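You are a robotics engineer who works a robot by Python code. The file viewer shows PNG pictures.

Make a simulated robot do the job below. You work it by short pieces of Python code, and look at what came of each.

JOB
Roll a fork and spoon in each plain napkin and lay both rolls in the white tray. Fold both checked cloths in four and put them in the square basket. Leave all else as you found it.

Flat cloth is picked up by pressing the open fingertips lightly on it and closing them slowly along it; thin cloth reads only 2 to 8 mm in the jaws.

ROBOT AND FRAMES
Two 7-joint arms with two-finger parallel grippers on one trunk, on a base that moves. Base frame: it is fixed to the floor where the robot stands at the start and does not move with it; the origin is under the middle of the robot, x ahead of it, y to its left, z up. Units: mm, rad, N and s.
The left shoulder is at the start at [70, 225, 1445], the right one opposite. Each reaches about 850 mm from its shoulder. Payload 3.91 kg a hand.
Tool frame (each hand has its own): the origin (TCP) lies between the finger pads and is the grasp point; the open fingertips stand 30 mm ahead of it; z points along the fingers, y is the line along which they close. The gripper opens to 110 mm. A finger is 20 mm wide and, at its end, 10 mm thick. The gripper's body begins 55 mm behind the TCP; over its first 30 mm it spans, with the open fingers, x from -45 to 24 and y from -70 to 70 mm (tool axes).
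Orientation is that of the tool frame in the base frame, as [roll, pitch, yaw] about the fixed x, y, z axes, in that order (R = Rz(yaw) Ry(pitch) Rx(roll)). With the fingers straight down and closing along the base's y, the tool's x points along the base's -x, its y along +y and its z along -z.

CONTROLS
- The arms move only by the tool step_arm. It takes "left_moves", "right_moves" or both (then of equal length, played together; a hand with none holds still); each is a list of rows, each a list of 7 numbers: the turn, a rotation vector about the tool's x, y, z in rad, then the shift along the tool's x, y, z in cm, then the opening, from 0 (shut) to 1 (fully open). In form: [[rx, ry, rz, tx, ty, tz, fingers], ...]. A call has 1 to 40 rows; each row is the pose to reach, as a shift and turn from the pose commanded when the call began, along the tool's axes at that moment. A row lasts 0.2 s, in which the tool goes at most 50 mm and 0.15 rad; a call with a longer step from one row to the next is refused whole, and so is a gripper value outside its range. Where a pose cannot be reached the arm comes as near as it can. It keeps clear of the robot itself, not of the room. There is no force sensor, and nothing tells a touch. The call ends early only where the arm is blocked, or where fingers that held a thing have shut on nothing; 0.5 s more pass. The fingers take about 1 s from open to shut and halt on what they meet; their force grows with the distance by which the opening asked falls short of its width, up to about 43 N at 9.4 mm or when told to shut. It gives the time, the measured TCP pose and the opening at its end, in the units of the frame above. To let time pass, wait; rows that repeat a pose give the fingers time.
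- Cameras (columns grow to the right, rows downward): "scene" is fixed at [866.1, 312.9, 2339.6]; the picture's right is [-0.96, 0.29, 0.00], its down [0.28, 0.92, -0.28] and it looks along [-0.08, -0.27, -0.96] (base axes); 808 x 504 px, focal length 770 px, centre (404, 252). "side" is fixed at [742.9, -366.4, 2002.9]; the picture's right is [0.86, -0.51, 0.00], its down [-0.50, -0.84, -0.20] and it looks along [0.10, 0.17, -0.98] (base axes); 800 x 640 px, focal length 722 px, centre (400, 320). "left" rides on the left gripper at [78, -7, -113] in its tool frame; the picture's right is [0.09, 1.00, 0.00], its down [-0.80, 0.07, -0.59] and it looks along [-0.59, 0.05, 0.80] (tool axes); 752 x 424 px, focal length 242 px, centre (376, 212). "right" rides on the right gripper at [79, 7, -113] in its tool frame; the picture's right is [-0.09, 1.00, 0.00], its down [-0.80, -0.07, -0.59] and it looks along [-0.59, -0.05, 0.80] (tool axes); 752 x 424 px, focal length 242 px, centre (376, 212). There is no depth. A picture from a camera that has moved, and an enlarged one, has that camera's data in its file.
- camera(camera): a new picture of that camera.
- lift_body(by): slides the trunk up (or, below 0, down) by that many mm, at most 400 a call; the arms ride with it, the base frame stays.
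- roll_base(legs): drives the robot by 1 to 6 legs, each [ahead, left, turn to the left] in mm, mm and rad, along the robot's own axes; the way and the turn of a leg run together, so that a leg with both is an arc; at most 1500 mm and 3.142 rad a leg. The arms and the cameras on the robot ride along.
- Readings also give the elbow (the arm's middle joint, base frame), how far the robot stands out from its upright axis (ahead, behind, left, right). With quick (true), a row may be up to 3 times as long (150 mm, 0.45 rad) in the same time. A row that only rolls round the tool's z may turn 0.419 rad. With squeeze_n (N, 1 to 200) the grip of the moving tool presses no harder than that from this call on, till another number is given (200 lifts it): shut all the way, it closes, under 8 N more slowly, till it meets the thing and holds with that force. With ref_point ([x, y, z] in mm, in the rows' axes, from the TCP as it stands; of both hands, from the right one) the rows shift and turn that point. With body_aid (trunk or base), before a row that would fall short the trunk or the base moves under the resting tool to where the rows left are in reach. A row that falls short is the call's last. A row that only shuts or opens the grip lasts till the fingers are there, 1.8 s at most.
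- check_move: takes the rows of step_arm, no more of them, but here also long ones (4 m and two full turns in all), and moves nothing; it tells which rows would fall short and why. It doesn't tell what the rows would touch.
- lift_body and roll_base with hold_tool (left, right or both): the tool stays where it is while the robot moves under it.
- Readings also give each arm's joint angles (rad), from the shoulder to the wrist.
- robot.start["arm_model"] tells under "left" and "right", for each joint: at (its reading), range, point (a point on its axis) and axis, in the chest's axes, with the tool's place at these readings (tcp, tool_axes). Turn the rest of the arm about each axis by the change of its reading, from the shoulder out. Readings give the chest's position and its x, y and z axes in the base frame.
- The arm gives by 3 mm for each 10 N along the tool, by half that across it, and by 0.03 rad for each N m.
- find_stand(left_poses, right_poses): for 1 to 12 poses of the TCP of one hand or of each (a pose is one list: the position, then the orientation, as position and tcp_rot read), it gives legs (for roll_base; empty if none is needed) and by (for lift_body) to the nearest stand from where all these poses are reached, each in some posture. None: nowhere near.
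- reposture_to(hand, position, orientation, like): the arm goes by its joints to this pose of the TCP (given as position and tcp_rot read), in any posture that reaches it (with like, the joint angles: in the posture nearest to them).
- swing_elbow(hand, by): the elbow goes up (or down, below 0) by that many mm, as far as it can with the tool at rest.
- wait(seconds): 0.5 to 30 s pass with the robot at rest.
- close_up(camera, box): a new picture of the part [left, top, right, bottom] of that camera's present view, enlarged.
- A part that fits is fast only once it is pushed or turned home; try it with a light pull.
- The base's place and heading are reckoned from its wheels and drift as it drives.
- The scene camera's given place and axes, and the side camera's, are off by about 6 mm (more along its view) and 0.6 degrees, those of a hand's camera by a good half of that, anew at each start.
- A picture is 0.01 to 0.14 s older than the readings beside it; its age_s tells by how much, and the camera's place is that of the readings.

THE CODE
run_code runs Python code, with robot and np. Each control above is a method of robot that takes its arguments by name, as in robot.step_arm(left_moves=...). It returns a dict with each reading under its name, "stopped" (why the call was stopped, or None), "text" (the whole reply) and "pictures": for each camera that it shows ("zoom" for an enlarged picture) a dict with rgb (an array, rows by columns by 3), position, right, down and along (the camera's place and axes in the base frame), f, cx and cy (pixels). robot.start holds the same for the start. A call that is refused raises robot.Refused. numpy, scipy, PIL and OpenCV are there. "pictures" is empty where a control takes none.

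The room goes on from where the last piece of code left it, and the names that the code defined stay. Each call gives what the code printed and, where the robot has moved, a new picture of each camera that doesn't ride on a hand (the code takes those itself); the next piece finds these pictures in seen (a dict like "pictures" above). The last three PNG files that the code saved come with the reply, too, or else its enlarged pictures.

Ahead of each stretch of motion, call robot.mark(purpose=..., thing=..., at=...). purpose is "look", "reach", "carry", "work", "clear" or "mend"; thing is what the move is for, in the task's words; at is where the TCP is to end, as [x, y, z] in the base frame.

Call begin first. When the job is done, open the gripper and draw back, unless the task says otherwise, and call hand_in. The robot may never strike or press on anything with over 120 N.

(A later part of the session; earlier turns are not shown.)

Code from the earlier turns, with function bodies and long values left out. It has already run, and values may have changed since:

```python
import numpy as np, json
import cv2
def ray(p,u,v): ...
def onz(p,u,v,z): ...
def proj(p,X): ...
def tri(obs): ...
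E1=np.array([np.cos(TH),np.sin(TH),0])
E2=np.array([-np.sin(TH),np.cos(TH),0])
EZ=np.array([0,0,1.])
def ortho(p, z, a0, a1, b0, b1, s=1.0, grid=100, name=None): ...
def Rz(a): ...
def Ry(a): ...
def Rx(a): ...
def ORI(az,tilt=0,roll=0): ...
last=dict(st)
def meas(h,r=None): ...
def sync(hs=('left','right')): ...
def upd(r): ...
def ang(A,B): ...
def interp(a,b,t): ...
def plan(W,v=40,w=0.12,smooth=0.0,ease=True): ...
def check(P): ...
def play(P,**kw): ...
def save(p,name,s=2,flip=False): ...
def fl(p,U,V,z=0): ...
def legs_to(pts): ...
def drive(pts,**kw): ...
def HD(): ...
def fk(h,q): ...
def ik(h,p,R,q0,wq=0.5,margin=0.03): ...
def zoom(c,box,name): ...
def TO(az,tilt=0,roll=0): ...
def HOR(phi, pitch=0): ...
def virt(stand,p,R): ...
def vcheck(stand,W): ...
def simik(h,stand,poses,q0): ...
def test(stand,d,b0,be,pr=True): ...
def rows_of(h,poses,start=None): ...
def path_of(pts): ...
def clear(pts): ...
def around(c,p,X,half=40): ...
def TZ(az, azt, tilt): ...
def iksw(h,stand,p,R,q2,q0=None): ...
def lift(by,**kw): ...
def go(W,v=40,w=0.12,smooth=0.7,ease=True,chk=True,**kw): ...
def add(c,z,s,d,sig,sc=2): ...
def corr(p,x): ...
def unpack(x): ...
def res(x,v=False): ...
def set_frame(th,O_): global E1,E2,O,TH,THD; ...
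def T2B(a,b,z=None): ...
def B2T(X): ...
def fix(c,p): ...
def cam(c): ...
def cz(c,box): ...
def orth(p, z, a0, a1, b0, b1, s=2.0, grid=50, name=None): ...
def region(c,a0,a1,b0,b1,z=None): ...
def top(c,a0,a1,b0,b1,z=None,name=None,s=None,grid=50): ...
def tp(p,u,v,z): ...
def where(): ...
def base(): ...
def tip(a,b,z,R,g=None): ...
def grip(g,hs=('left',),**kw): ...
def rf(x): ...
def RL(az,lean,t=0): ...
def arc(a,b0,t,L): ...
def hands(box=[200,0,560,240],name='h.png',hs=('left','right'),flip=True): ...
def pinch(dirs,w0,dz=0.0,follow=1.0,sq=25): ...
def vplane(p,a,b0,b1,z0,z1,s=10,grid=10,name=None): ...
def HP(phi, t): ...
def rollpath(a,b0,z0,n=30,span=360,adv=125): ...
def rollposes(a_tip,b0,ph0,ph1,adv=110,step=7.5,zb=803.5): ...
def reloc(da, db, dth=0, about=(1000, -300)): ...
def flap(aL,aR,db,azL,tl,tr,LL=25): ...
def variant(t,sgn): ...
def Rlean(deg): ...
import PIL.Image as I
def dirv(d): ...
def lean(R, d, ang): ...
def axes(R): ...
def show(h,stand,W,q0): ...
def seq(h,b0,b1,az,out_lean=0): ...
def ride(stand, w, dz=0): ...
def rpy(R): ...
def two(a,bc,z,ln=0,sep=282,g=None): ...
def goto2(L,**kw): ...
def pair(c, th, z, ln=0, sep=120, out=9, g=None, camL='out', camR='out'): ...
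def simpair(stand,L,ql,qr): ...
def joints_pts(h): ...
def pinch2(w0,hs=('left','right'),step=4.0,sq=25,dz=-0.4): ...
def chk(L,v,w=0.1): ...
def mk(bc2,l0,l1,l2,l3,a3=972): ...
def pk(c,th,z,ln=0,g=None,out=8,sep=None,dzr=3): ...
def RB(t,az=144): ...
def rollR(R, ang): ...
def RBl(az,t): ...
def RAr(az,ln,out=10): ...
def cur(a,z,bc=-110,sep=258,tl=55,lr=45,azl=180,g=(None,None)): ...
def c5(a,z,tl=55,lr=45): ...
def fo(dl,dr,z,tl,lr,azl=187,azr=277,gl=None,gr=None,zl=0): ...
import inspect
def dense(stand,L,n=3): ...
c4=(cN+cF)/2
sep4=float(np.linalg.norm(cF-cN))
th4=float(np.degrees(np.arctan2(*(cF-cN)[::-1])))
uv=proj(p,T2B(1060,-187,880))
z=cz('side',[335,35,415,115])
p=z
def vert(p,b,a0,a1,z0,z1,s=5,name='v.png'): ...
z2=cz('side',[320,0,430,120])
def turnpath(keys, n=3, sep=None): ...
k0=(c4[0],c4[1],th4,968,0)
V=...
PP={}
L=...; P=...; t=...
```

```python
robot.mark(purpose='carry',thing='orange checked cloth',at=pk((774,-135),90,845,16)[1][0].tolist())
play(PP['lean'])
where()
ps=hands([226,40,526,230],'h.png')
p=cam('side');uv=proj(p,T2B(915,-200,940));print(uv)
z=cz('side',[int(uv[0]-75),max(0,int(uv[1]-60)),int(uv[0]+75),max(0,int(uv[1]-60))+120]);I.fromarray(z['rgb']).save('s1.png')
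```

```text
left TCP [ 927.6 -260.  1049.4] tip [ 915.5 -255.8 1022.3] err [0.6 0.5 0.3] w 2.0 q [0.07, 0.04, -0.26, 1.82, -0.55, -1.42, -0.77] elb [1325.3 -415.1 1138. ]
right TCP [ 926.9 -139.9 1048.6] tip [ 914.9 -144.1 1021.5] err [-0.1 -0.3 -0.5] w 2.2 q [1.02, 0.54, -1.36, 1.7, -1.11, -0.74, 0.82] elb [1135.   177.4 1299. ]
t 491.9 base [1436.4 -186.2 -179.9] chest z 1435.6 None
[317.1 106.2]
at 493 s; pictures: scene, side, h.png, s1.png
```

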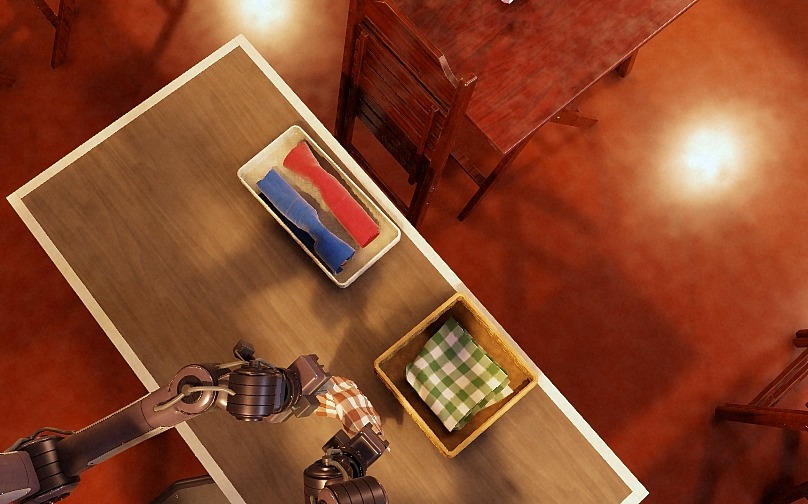

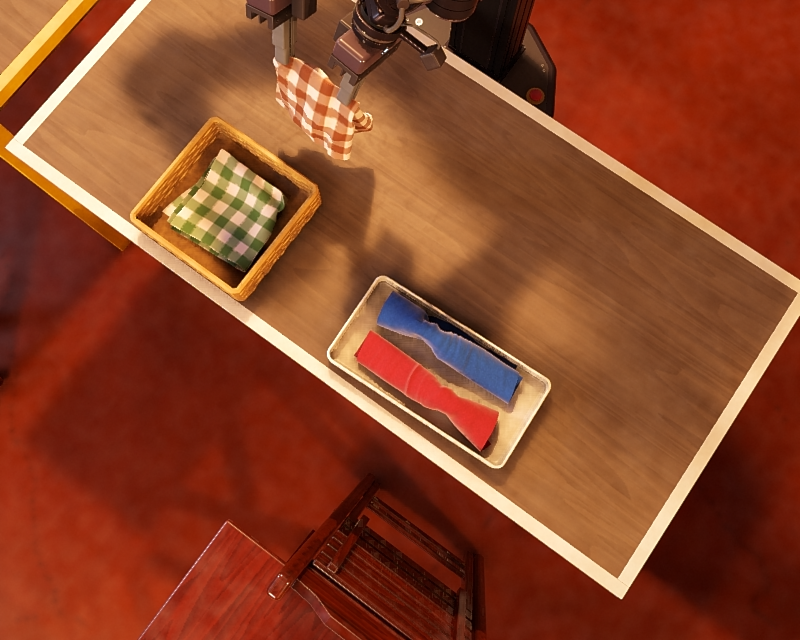

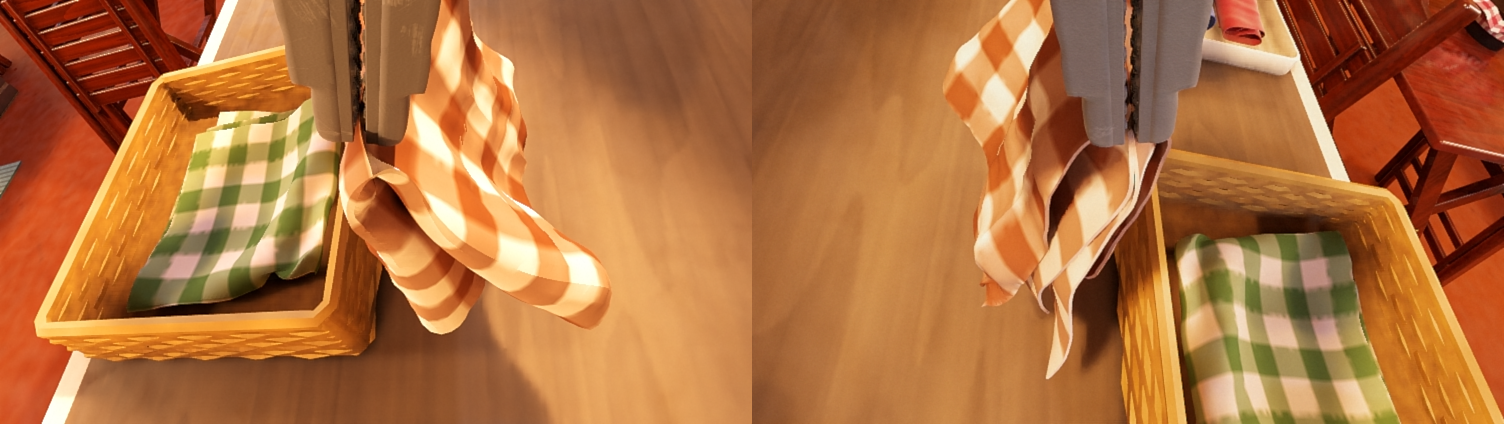

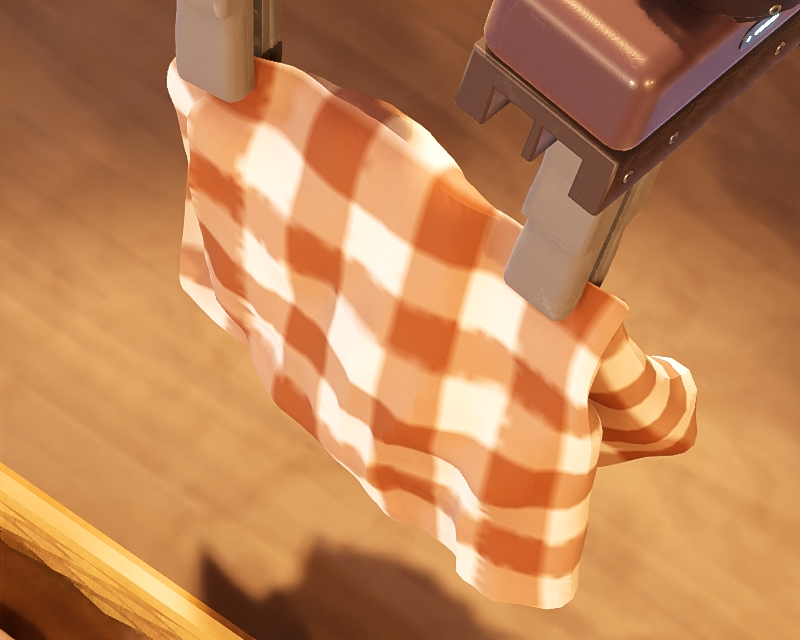

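```python
S=[pair((925,-200),90,1145,24,108,8,0),pair((915,-200),90,1022,24,108,8,0),pair((915,-200),90,1022,24,110,8,0)]
PS={'left':[x[0] for x in S],'right':[x[1] for x in S]}
print(robot.check_move(**{h+'_moves':rows_of(h,PS[h]) for h in PS})['text'])
simpair((*base(),last['chest position'][2]),S[:2],last['left_joint angles'],last['right_joint angles'])
```

```text
every row is in reach
L [0.16, -0.22, -0.16, 2.0, -0.52, -1.79, -0.96] 0.0 [1303.0, -343.0, 1151.0]  R [1.33, 0.53, -1.36, 1.84, -1.44, -0.52, 1.18] 0.0 [1107.0, 173.0, 1378.0]
L [0.08, 0.02, -0.28, 1.79, -0.42, -1.41, -0.89] 0.0 [1326.0, -411.0, 1139.0]  R [1.17, 0.53, -1.55, 1.67, -1.04, -0.64, 0.9] 0.0 [1121.0, 172.0, 1333.0]
at 493 s; pictures: scene, side
```

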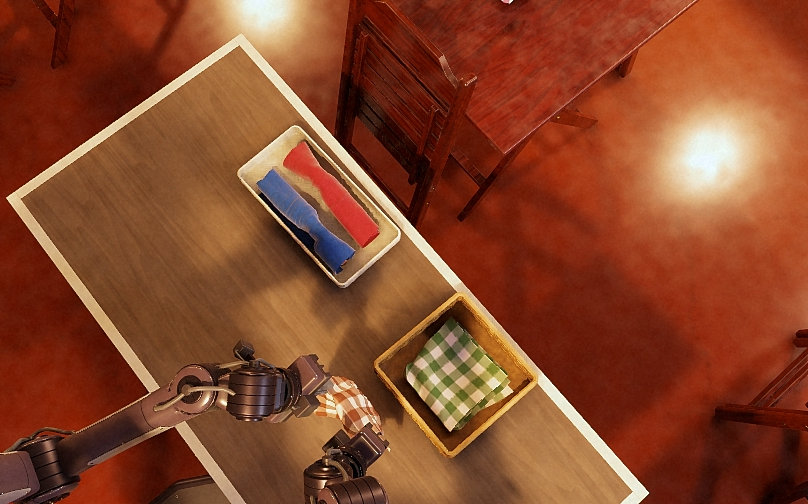

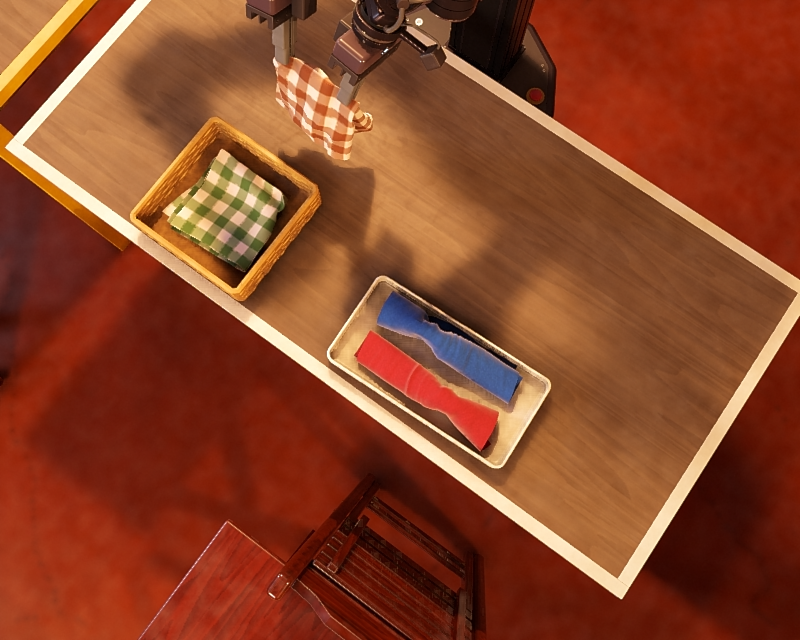

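```python
ps=hands([346,70,426,150],'h.png',hs=('right',))
z=cz('side',[265,75,325,135]);I.fromarray(z['rgb']).save('s1.png')
p=cam('scene');uv=proj(p,T2B(905,-160,920));print(uv)
z=cz('scene',[int(uv[0]-45),int(uv[1]-35),int(uv[0]+45),int(uv[1]+35)]);I.fromarray(z['rgb']).save('s2.png')
```

```text
[373.2 429.8]
at 493 s; pictures: h.png, s1.png, s2.png
```

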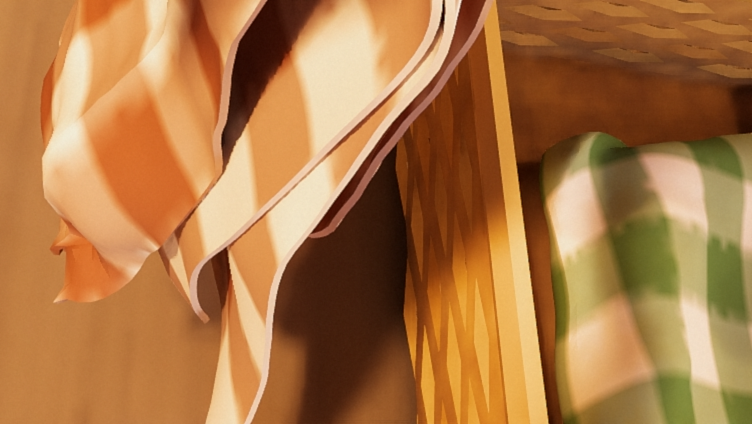

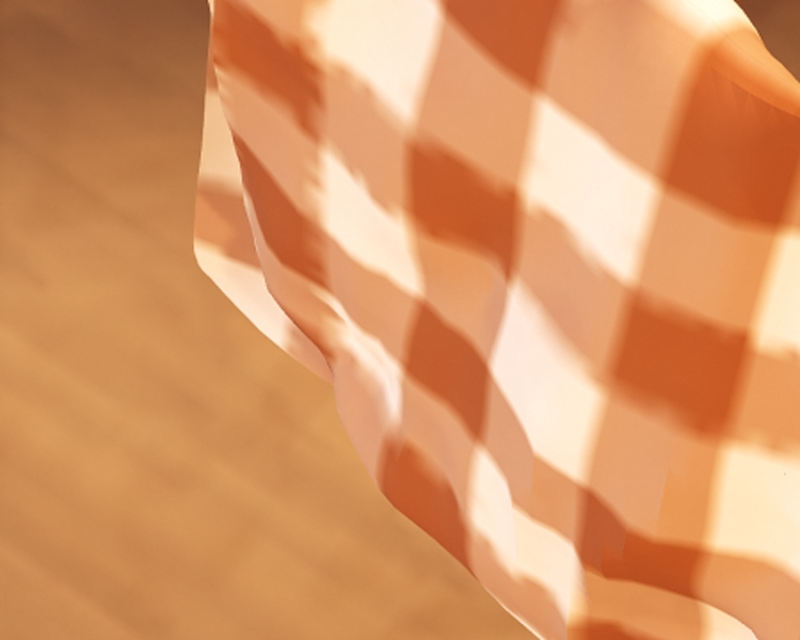

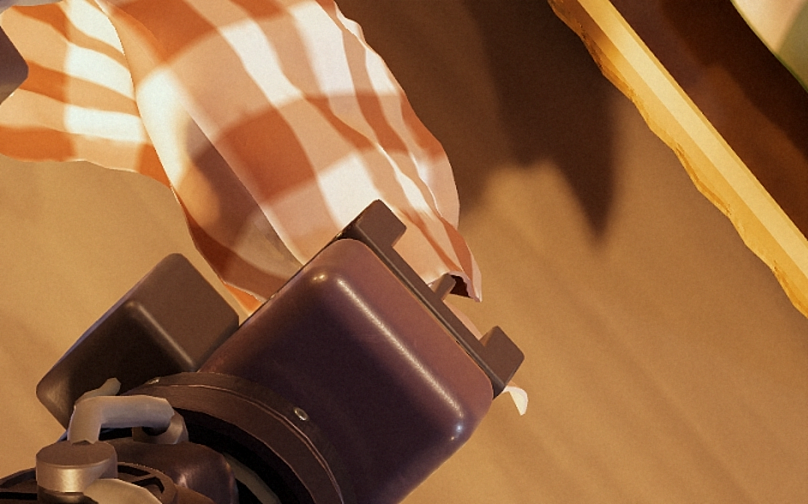

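```python
robot.mark(purpose='mend',thing='orange checked cloth (shake out the turned-in corner)',at=S[-1][1][0].tolist())
r=play(PS,quick=True)
where()
ps=hands([306,40,466,170],'h.png',hs=('right',))
z=cz('side',[245,45,395,165]);I.fromarray(z['rgb']).save('s1.png')
```

```text
left TCP [ 927.5 -259.1 1049.6] tip [ 915.4 -254.9 1022.5] err [0.4 0.1 0.5] w 2.0 q [0.04, 0.02, -0.29, 1.84, -0.3, -1.42, -1.0] elb [1334.  -408.1 1137. ]
right TCP [ 925.6 -142.1 1048.8] tip [ 913.5 -146.4 1021.7] err [-1.5 -1.3 -0.3] w 2.2 q [1.13, 0.53, -1.5, 1.7, -1.06, -0.68, 0.89] elb [1122.1  175.6 1322. ]
t 495.9 base [1436.4 -186.2 -179.9] chest z 1435.6 None
at 497 s; pictures: scene, side, h.png, s1.png
```

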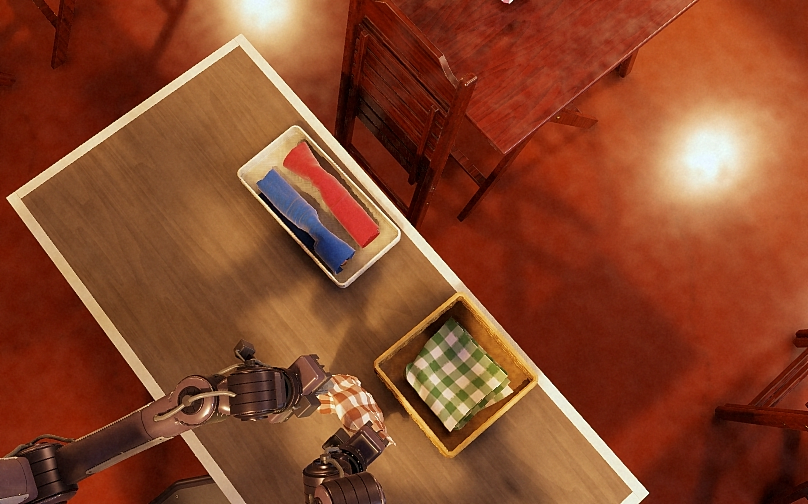

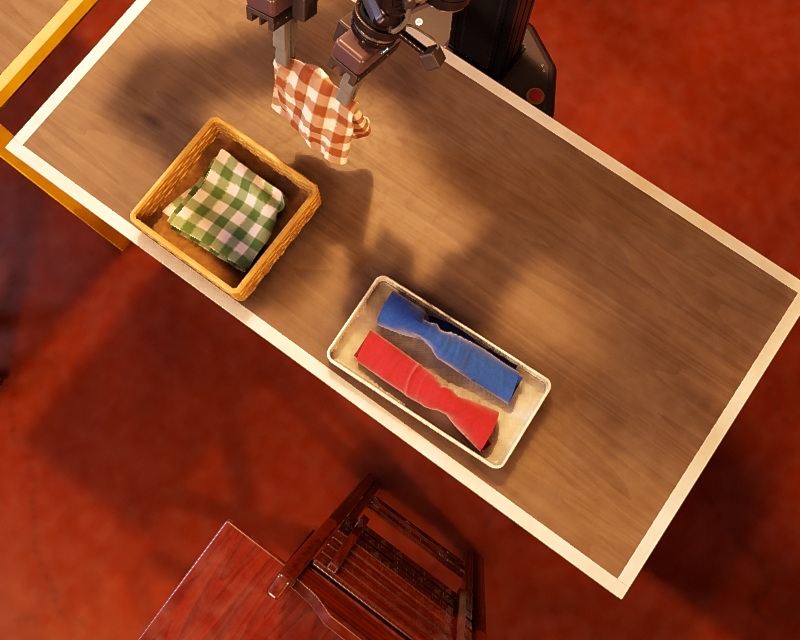

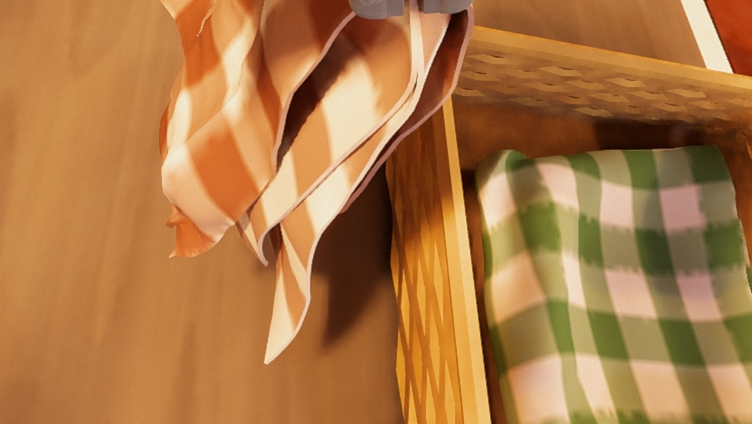

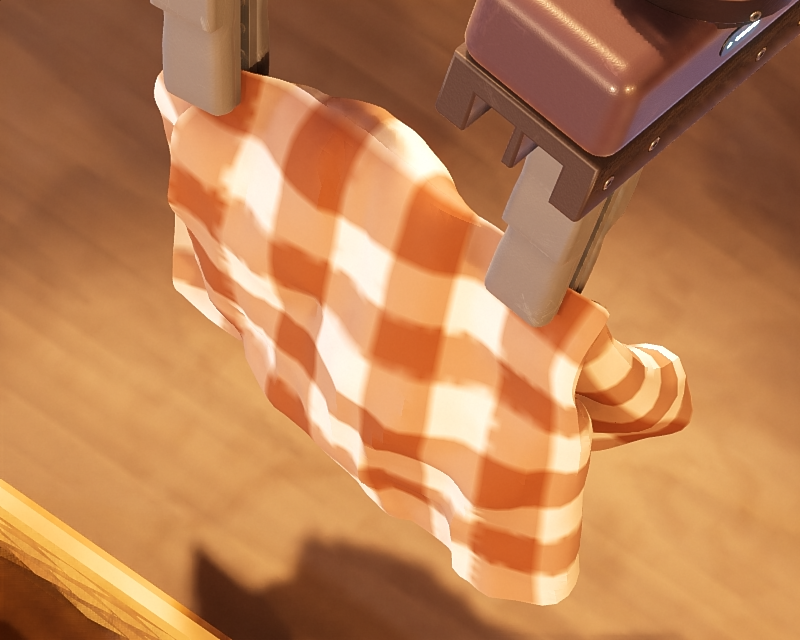

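```python
S=[pair((915+d,-200),90,1022,24,110,8,0) for d in (45,-28,48,-28,45,0)]
PS={'left':[x[0] for x in S],'right':[x[1] for x in S]}
t=robot.check_move(**{h+'_moves':rows_of(h,PS[h]) for h in PS})['text'];print(t)
assert 'every row' in t
robot.mark(purpose='mend',thing='orange checked cloth (shake out the turned-in corner)',at=S[-1][1][0].tolist())
t0=last['time']
r=play(PS,quick=True)
where()
ps=hands([306,40,466,170],'h.png',hs=('right',))
z=cz('side',[245,45,395,165]);I.fromarray(z['rgb']).save('s1.png')
```

```text
every row is in reach
left TCP [ 928.7 -259.9 1050.1] tip [ 916.6 -255.7 1023. ] err [ 1.6 -0.7  1. ] w 2.0 q [0.04, 0.02, -0.28, 1.84, -0.33, -1.42, -0.97] elb [1334.5 -409.4 1137. ]
right TCP [ 929.3 -141.7 1049.6] tip [ 917.2 -146.  1022.5] err [ 2.2 -0.9  0.5] w 2.2 q [1.12, 0.54, -1.49, 1.71, -1.07, -0.69, 0.9] elb [1123.   177.4 1322. ]
t 501.2 base [1436.4 -186.2 -179.9] chest z 1435.8 None
at 502 s; pictures: scene, side, h.png, s1.png
```

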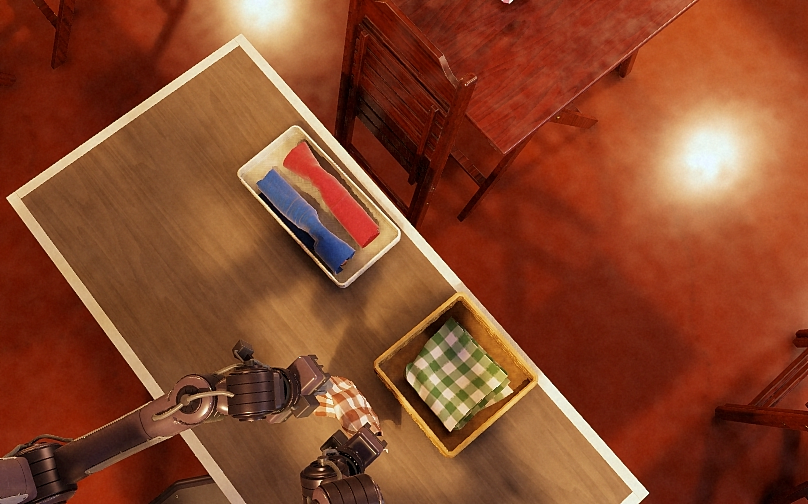

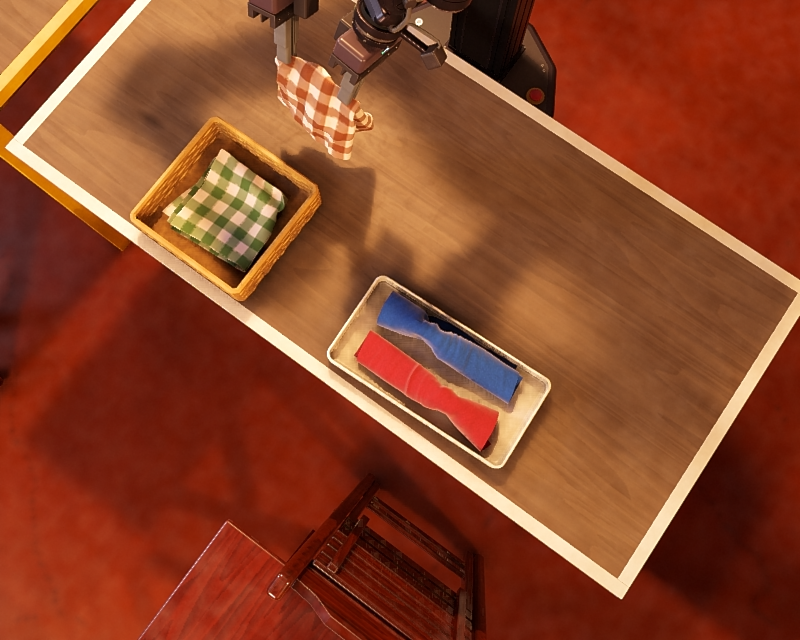

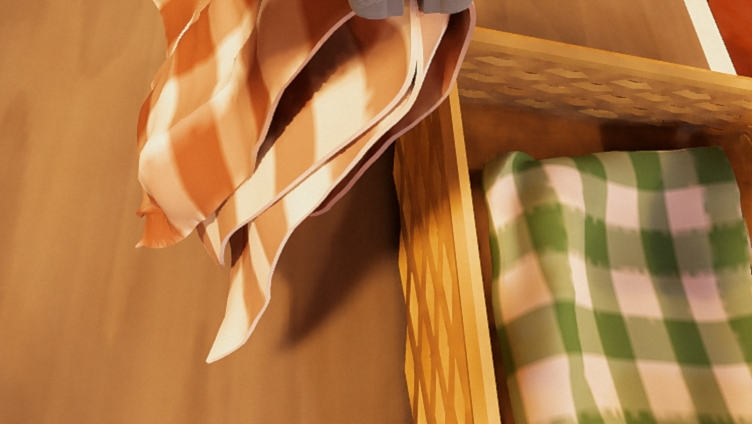

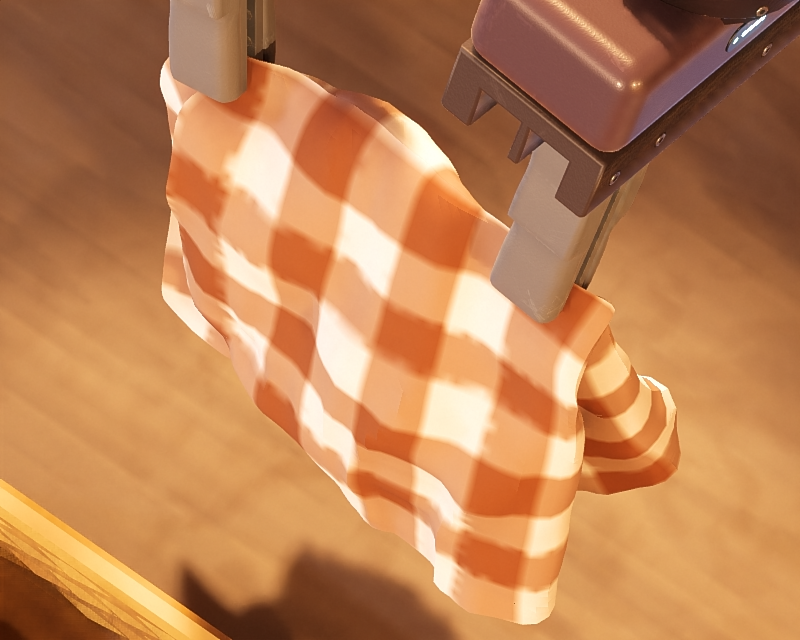

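```python
pl=cz('left',[226,40,526,230]);pr=cz('right',[226,40,526,230]);pS=cz('side',[245,45,395,165])
M=I.new('RGB',(1504,424));M.paste(I.fromarray(pl['rgb']),(0,0));M.paste(I.fromarray(pr['rgb']),(752,0));M.save('h.png')
I.fromarray(pS['rgb']).save('s1.png')
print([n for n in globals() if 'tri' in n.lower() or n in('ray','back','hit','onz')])
S3=(1283,-139,180,last['chest position'][2])
bb=-148;sep4=112.0
D=[pk((762,-153),90,1022,24,0,dzr=0),pk((570,bb),90,1024,25,0,dzr=0),pk((545,bb),90,1003,26,0,dzr=0),pk((549,bb),90,968,26,0,dzr=0),pk((620,bb),90,946,26,0,dzr=0),pk((684,bb),90,892,26,0,dzr=0),pk((728,bb),90,860,27,0,dzr=0),pk((776,bb),90,845,28,0,dzr=0)]
print(vcheck(S3,dense(S3,D,3)))
clear([(1360,-162,180),(1283,-139,180)])
```

```text
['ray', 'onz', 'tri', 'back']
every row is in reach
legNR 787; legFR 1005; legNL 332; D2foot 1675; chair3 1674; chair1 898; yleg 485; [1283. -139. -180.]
at 503 s; pictures: scene, side, h.png, s1.png
```

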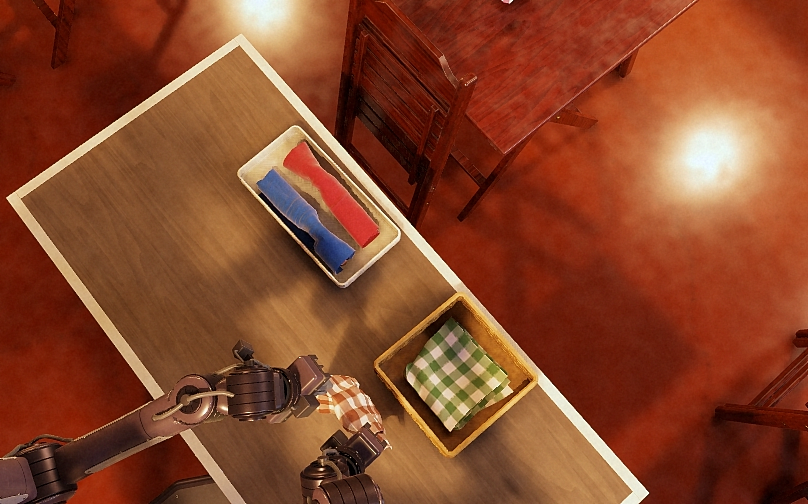

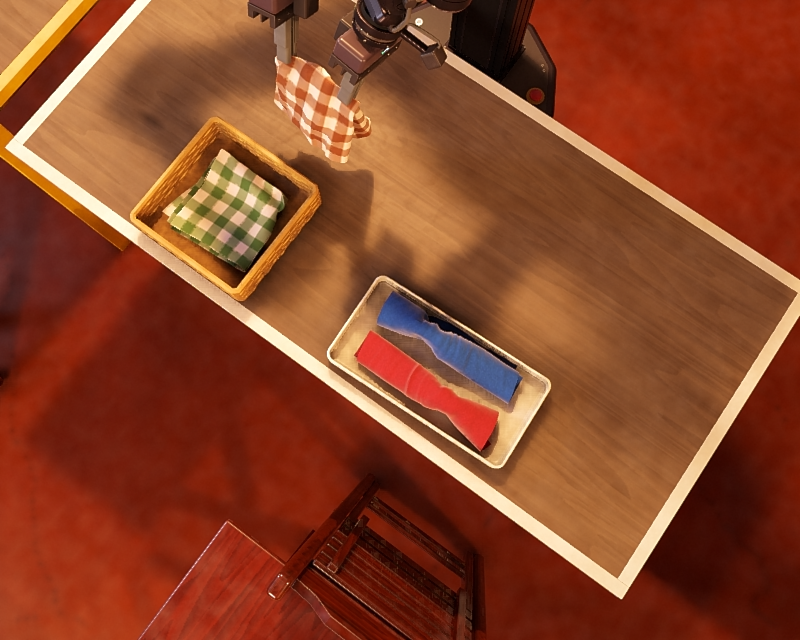

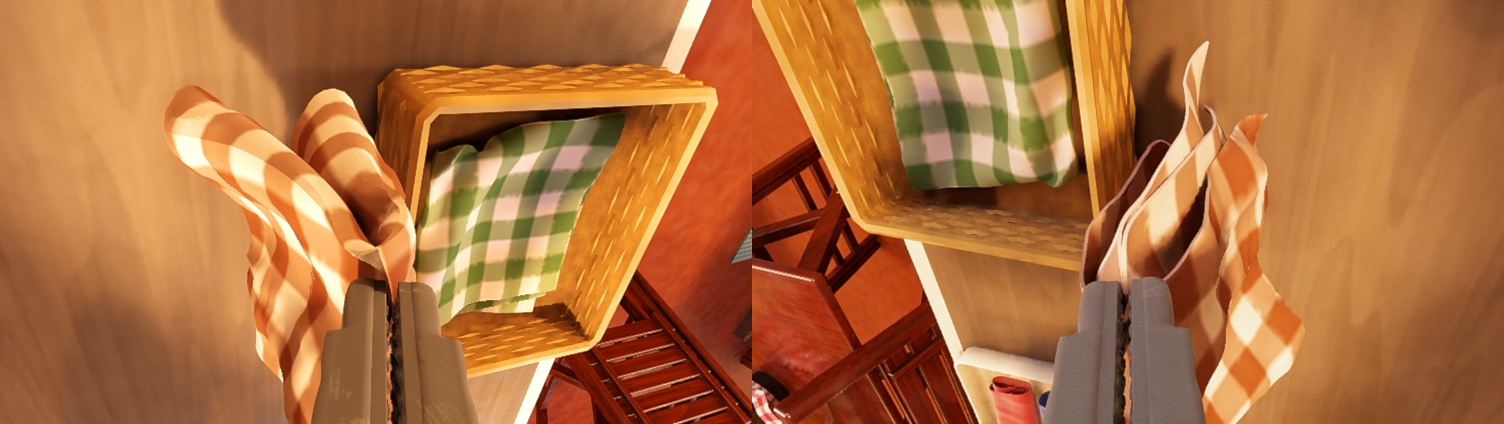

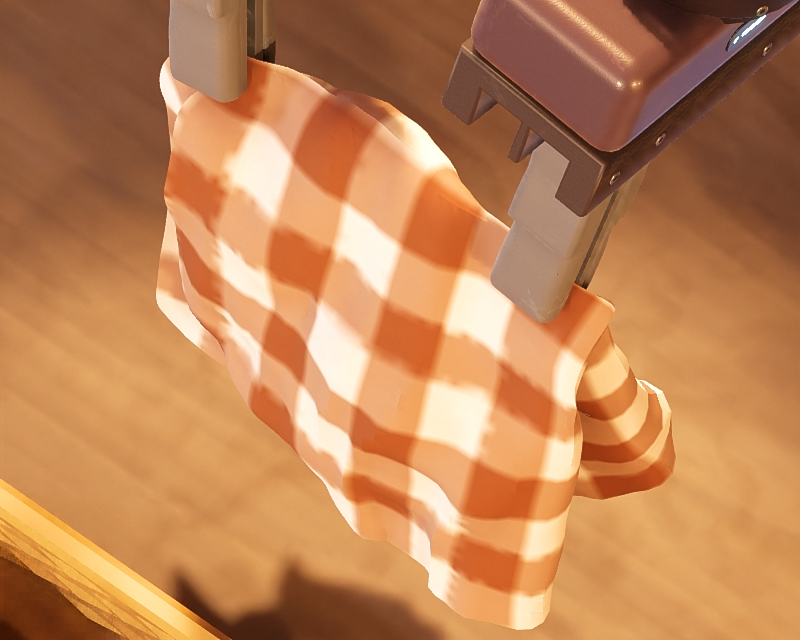

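```python
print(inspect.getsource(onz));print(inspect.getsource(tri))
for nm,p,uv in [('near crease corner L',pl,(180,95)),('far crease corner L',pl,(330,92)),('near crease S',pS,(660,480)),('far crease S',pS,(535,625)),('inner far corner R',pr,(1205-752,42)),('inner far S',pS,(158,302)),('inner near R',pr,(1208-752,108)),('outer near R',pr,(1265-752,115)),('outer far fold R',pr,(1160-752,141))]:
    print(nm,[np.round(B2T(onz(p,uv,z))).tolist() for z in (880,895)])
```

```text
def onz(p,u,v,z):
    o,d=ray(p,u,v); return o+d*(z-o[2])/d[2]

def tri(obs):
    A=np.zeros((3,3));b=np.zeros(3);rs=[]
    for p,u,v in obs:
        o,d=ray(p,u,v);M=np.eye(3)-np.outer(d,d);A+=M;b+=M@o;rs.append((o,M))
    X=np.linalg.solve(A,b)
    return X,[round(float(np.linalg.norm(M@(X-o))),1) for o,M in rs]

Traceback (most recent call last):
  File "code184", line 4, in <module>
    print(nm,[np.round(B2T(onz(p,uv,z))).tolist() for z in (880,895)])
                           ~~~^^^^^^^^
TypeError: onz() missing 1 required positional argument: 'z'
at 503 s; pictures: none, as the robot has not moved
```

```python
for nm,p,uv in [('near crease corner L',pl,(180,95)),('far crease corner L',pl,(330,92)),('near crease S',pS,(660,480)),('far crease S',pS,(535,625)),('inner far corner R',pr,(1205-752,42)),('inner far S',pS,(158,302)),('inner near R',pr,(1208-752,108)),('outer near R',pr,(1265-752,115)),('outer far fold R',pr,(1160-752,141))]:
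    print(nm,[np.round(B2T(onz(p,*uv,z))).tolist() for z in (880,895)])
for o in ([(pl,180,95),(pS,660,480)],[(pl,330,92),(pS,535,625)],[(pr,453,42),(pS,158,302)]):
    X,e=tri(o);print(np.round(B2T(X)),e)
```

```text
near crease corner L [[950.0, -270.0, 880.0], [952.0, -275.0, 895.0]]
far crease corner L [[885.0, -269.0, 880.0], [890.0, -274.0, 895.0]]
near crease S [[946.0, -277.0, 880.0], [940.0, -282.0, 895.0]]
far crease S [[884.0, -274.0, 880.0], [879.0, -279.0, 895.0]]
inner far corner R [[896.0, -113.0, 880.0], [901.0, -109.0, 895.0]]
inner far S [[901.0, -113.0, 880.0], [896.0, -120.0, 895.0]]
inner near R [[898.0, -139.0, 880.0], [903.0, -134.0, 895.0]]
outer near R [[925.0, -141.0, 880.0], [928.0, -135.0, 895.0]]
outer far fold R [[874.0, -156.0, 880.0], [880.0, -150.0, 895.0]]
[ 949. -271.  871.] [3.1, 3.1]
[ 885. -271.  878.] [2.4, 2.4]
[ 898. -113.  883.] [1.8, 1.8]
at 503 s; pictures: none, as the robot has not moved
```

```python
bb=-152
robot.mark(purpose='carry',thing='orange checked cloth',at=pk((776,bb),90,845,28,dzr=0)[1][0].tolist())
drive([(1283,-139,180)])
where()
D=[pk((575,bb),90,1030,25,0,dzr=0),pk((546,bb),90,1010,26,0,dzr=0),pk((548,bb),90,972,26,0,dzr=0)]
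P,t=chk(D,[30,20,16],0.1);print(len(P['left']),t)
assert 'every row' in t
play(P)
where()
ps=hands([176,0,576,260],'h.png')
top('scene',480,860,-330,30,z=860,name='s1.png')
```

```text
legs [[153.38, -47.31, -0.0]]
base [1279.6 -138.4 -180.3] None
left TCP [ 773.1 -212.7 1049.8] tip [ 761.1 -208.5 1022.6] err [0. 0. 0.] w 2.0 q [0.04, 0.02, -0.28, 1.84, -0.33, -1.42, -0.97] elb [1178.7 -363.3 1137. ]
right TCP [ 773.8  -94.8 1049.4] tip [ 761.8  -99.1 1022.2] err [0. 0. 0.] w 2.2 q [1.12, 0.54, -1.49, 1.71, -1.07, -0.69, 0.9] elb [ 969.4  223.6 1322. ]
t 505.3 base [1279.6 -138.4 -180.3] chest z 1435.8 None
12 every row is in reach
left TCP [ 559.3 -213.2  999.1] tip [ 546.2 -209.1  972.4] err [-1.7 -1.1  0.4] w 2.0 q [0.77, -0.08, -0.26, 0.69, -0.24, -0.96, -1.09] elb [ 988.6 -334.6 1235. ]
right TCP [556.7 -93.7 998. ] tip [543.7 -97.9 971.3] err [-4.3 -1.9 -0.7] w 2.2 q [1.21, -0.17, -1.48, 0.12, -0.74, -0.13, 0.13] elb [ 937.4   16.5 1334. ]
t 509.3 base [1279.7 -138.4 -180.3] chest z 1435.8 None
at 511 s; pictures: scene, side, h.png, s1.png
```

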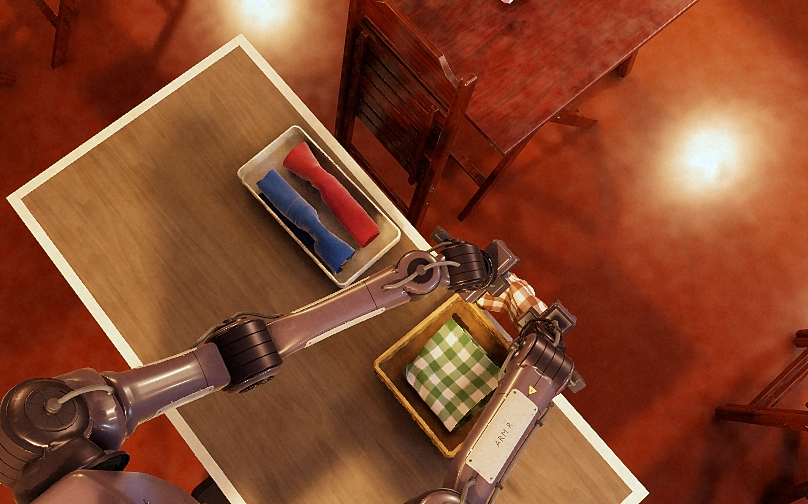

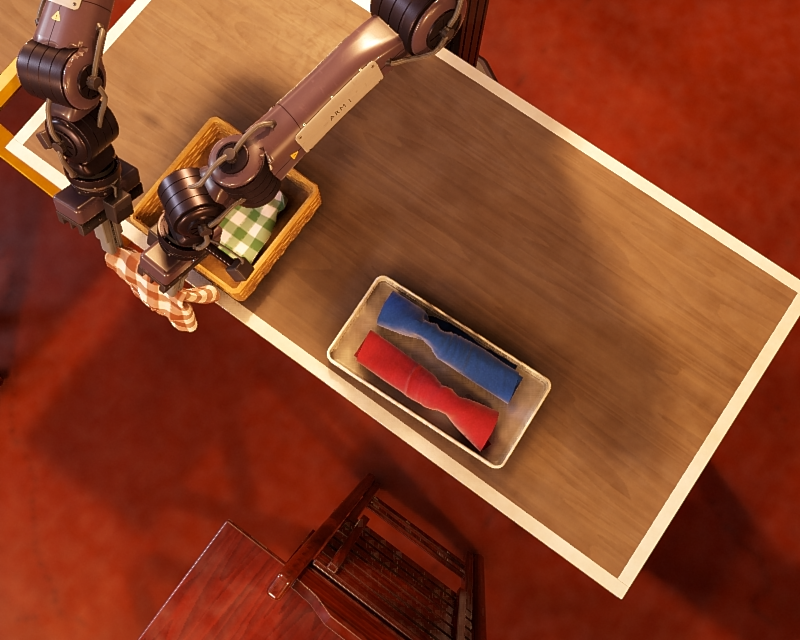

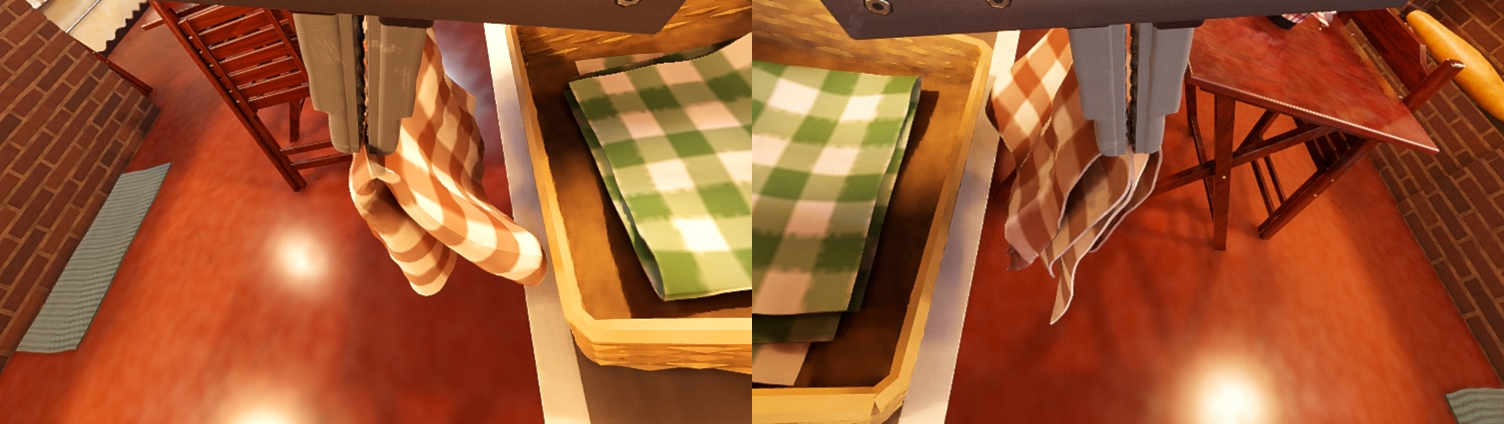

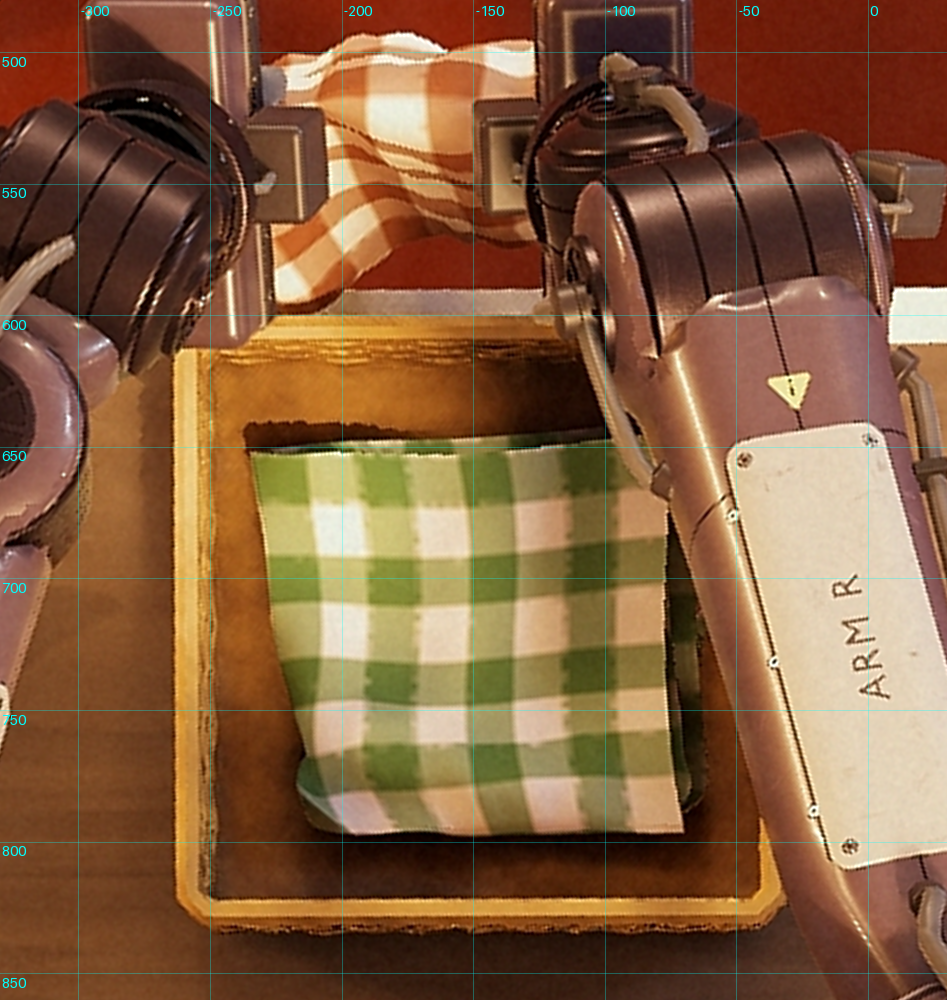

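```python
pl=cam('left');pr=cam('right')
A=orth(pl,860,560,860,-300,-130,3,20);B_=orth(pr,860,560,860,-170,0,3,20)
M=I.new('RGB',(A.width*2,A.height));M.paste(A,(0,0));M.paste(B_,(A.width,0));M.save('h.png')
```

```text
at 511 s; pictures: h.png
```

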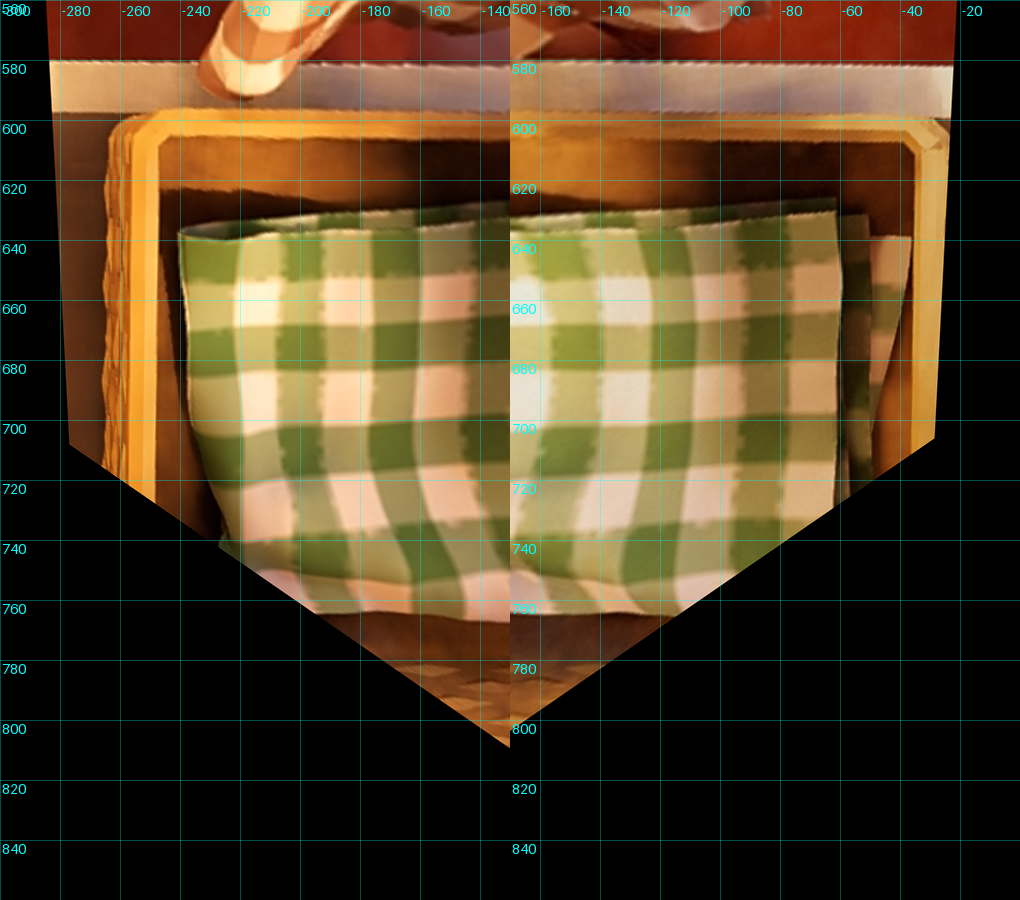

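```python
bb=-148
D=[pk((620,bb),90,946,26,0,dzr=0),pk((684,bb),90,894,26,0,dzr=0),pk((728,bb),90,863,27,0,dzr=0),pk((772,bb),90,846,28,0,dzr=0)]
P,t=chk(D,[20,20,16,12],0.1);print(len(P['left']),t)
assert 'every row' in t
robot.mark(purpose='carry',thing='orange checked cloth',at=D[-1][1][0].tolist())
play(P)
where()
ps=hands([176,0,576,260],'h.png')
top('side',580,860,-290,0,z=825,name='s1.png')
top('scene',580,860,-290,0,z=825,name='s2.png')
```

```text
17 every row is in reach
left TCP [ 783.9 -207.7  872.1] tip [ 770.  -203.4  845.9] err [-2.   0.5 -0.1] w 2.0 q [0.03, 0.14, -0.52, 1.39, -0.02, -0.85, -1.03] elb [1182.2 -396.7 1138. ]
right TCP [783.1 -88.1 871.5] tip [769.1 -92.2 845.3] err [-2.8 -0.2 -0.7] w 2.2 q [0.9, 0.43, -1.79, 1.34, -0.36, -0.66, 0.48] elb [ 993.   193.2 1259. ]
t 515.7 base [1279.7 -138.4 -180.3] chest z 1435.8 None
at 516 s; pictures: scene, side, h.png, s1.png, s2.png
```

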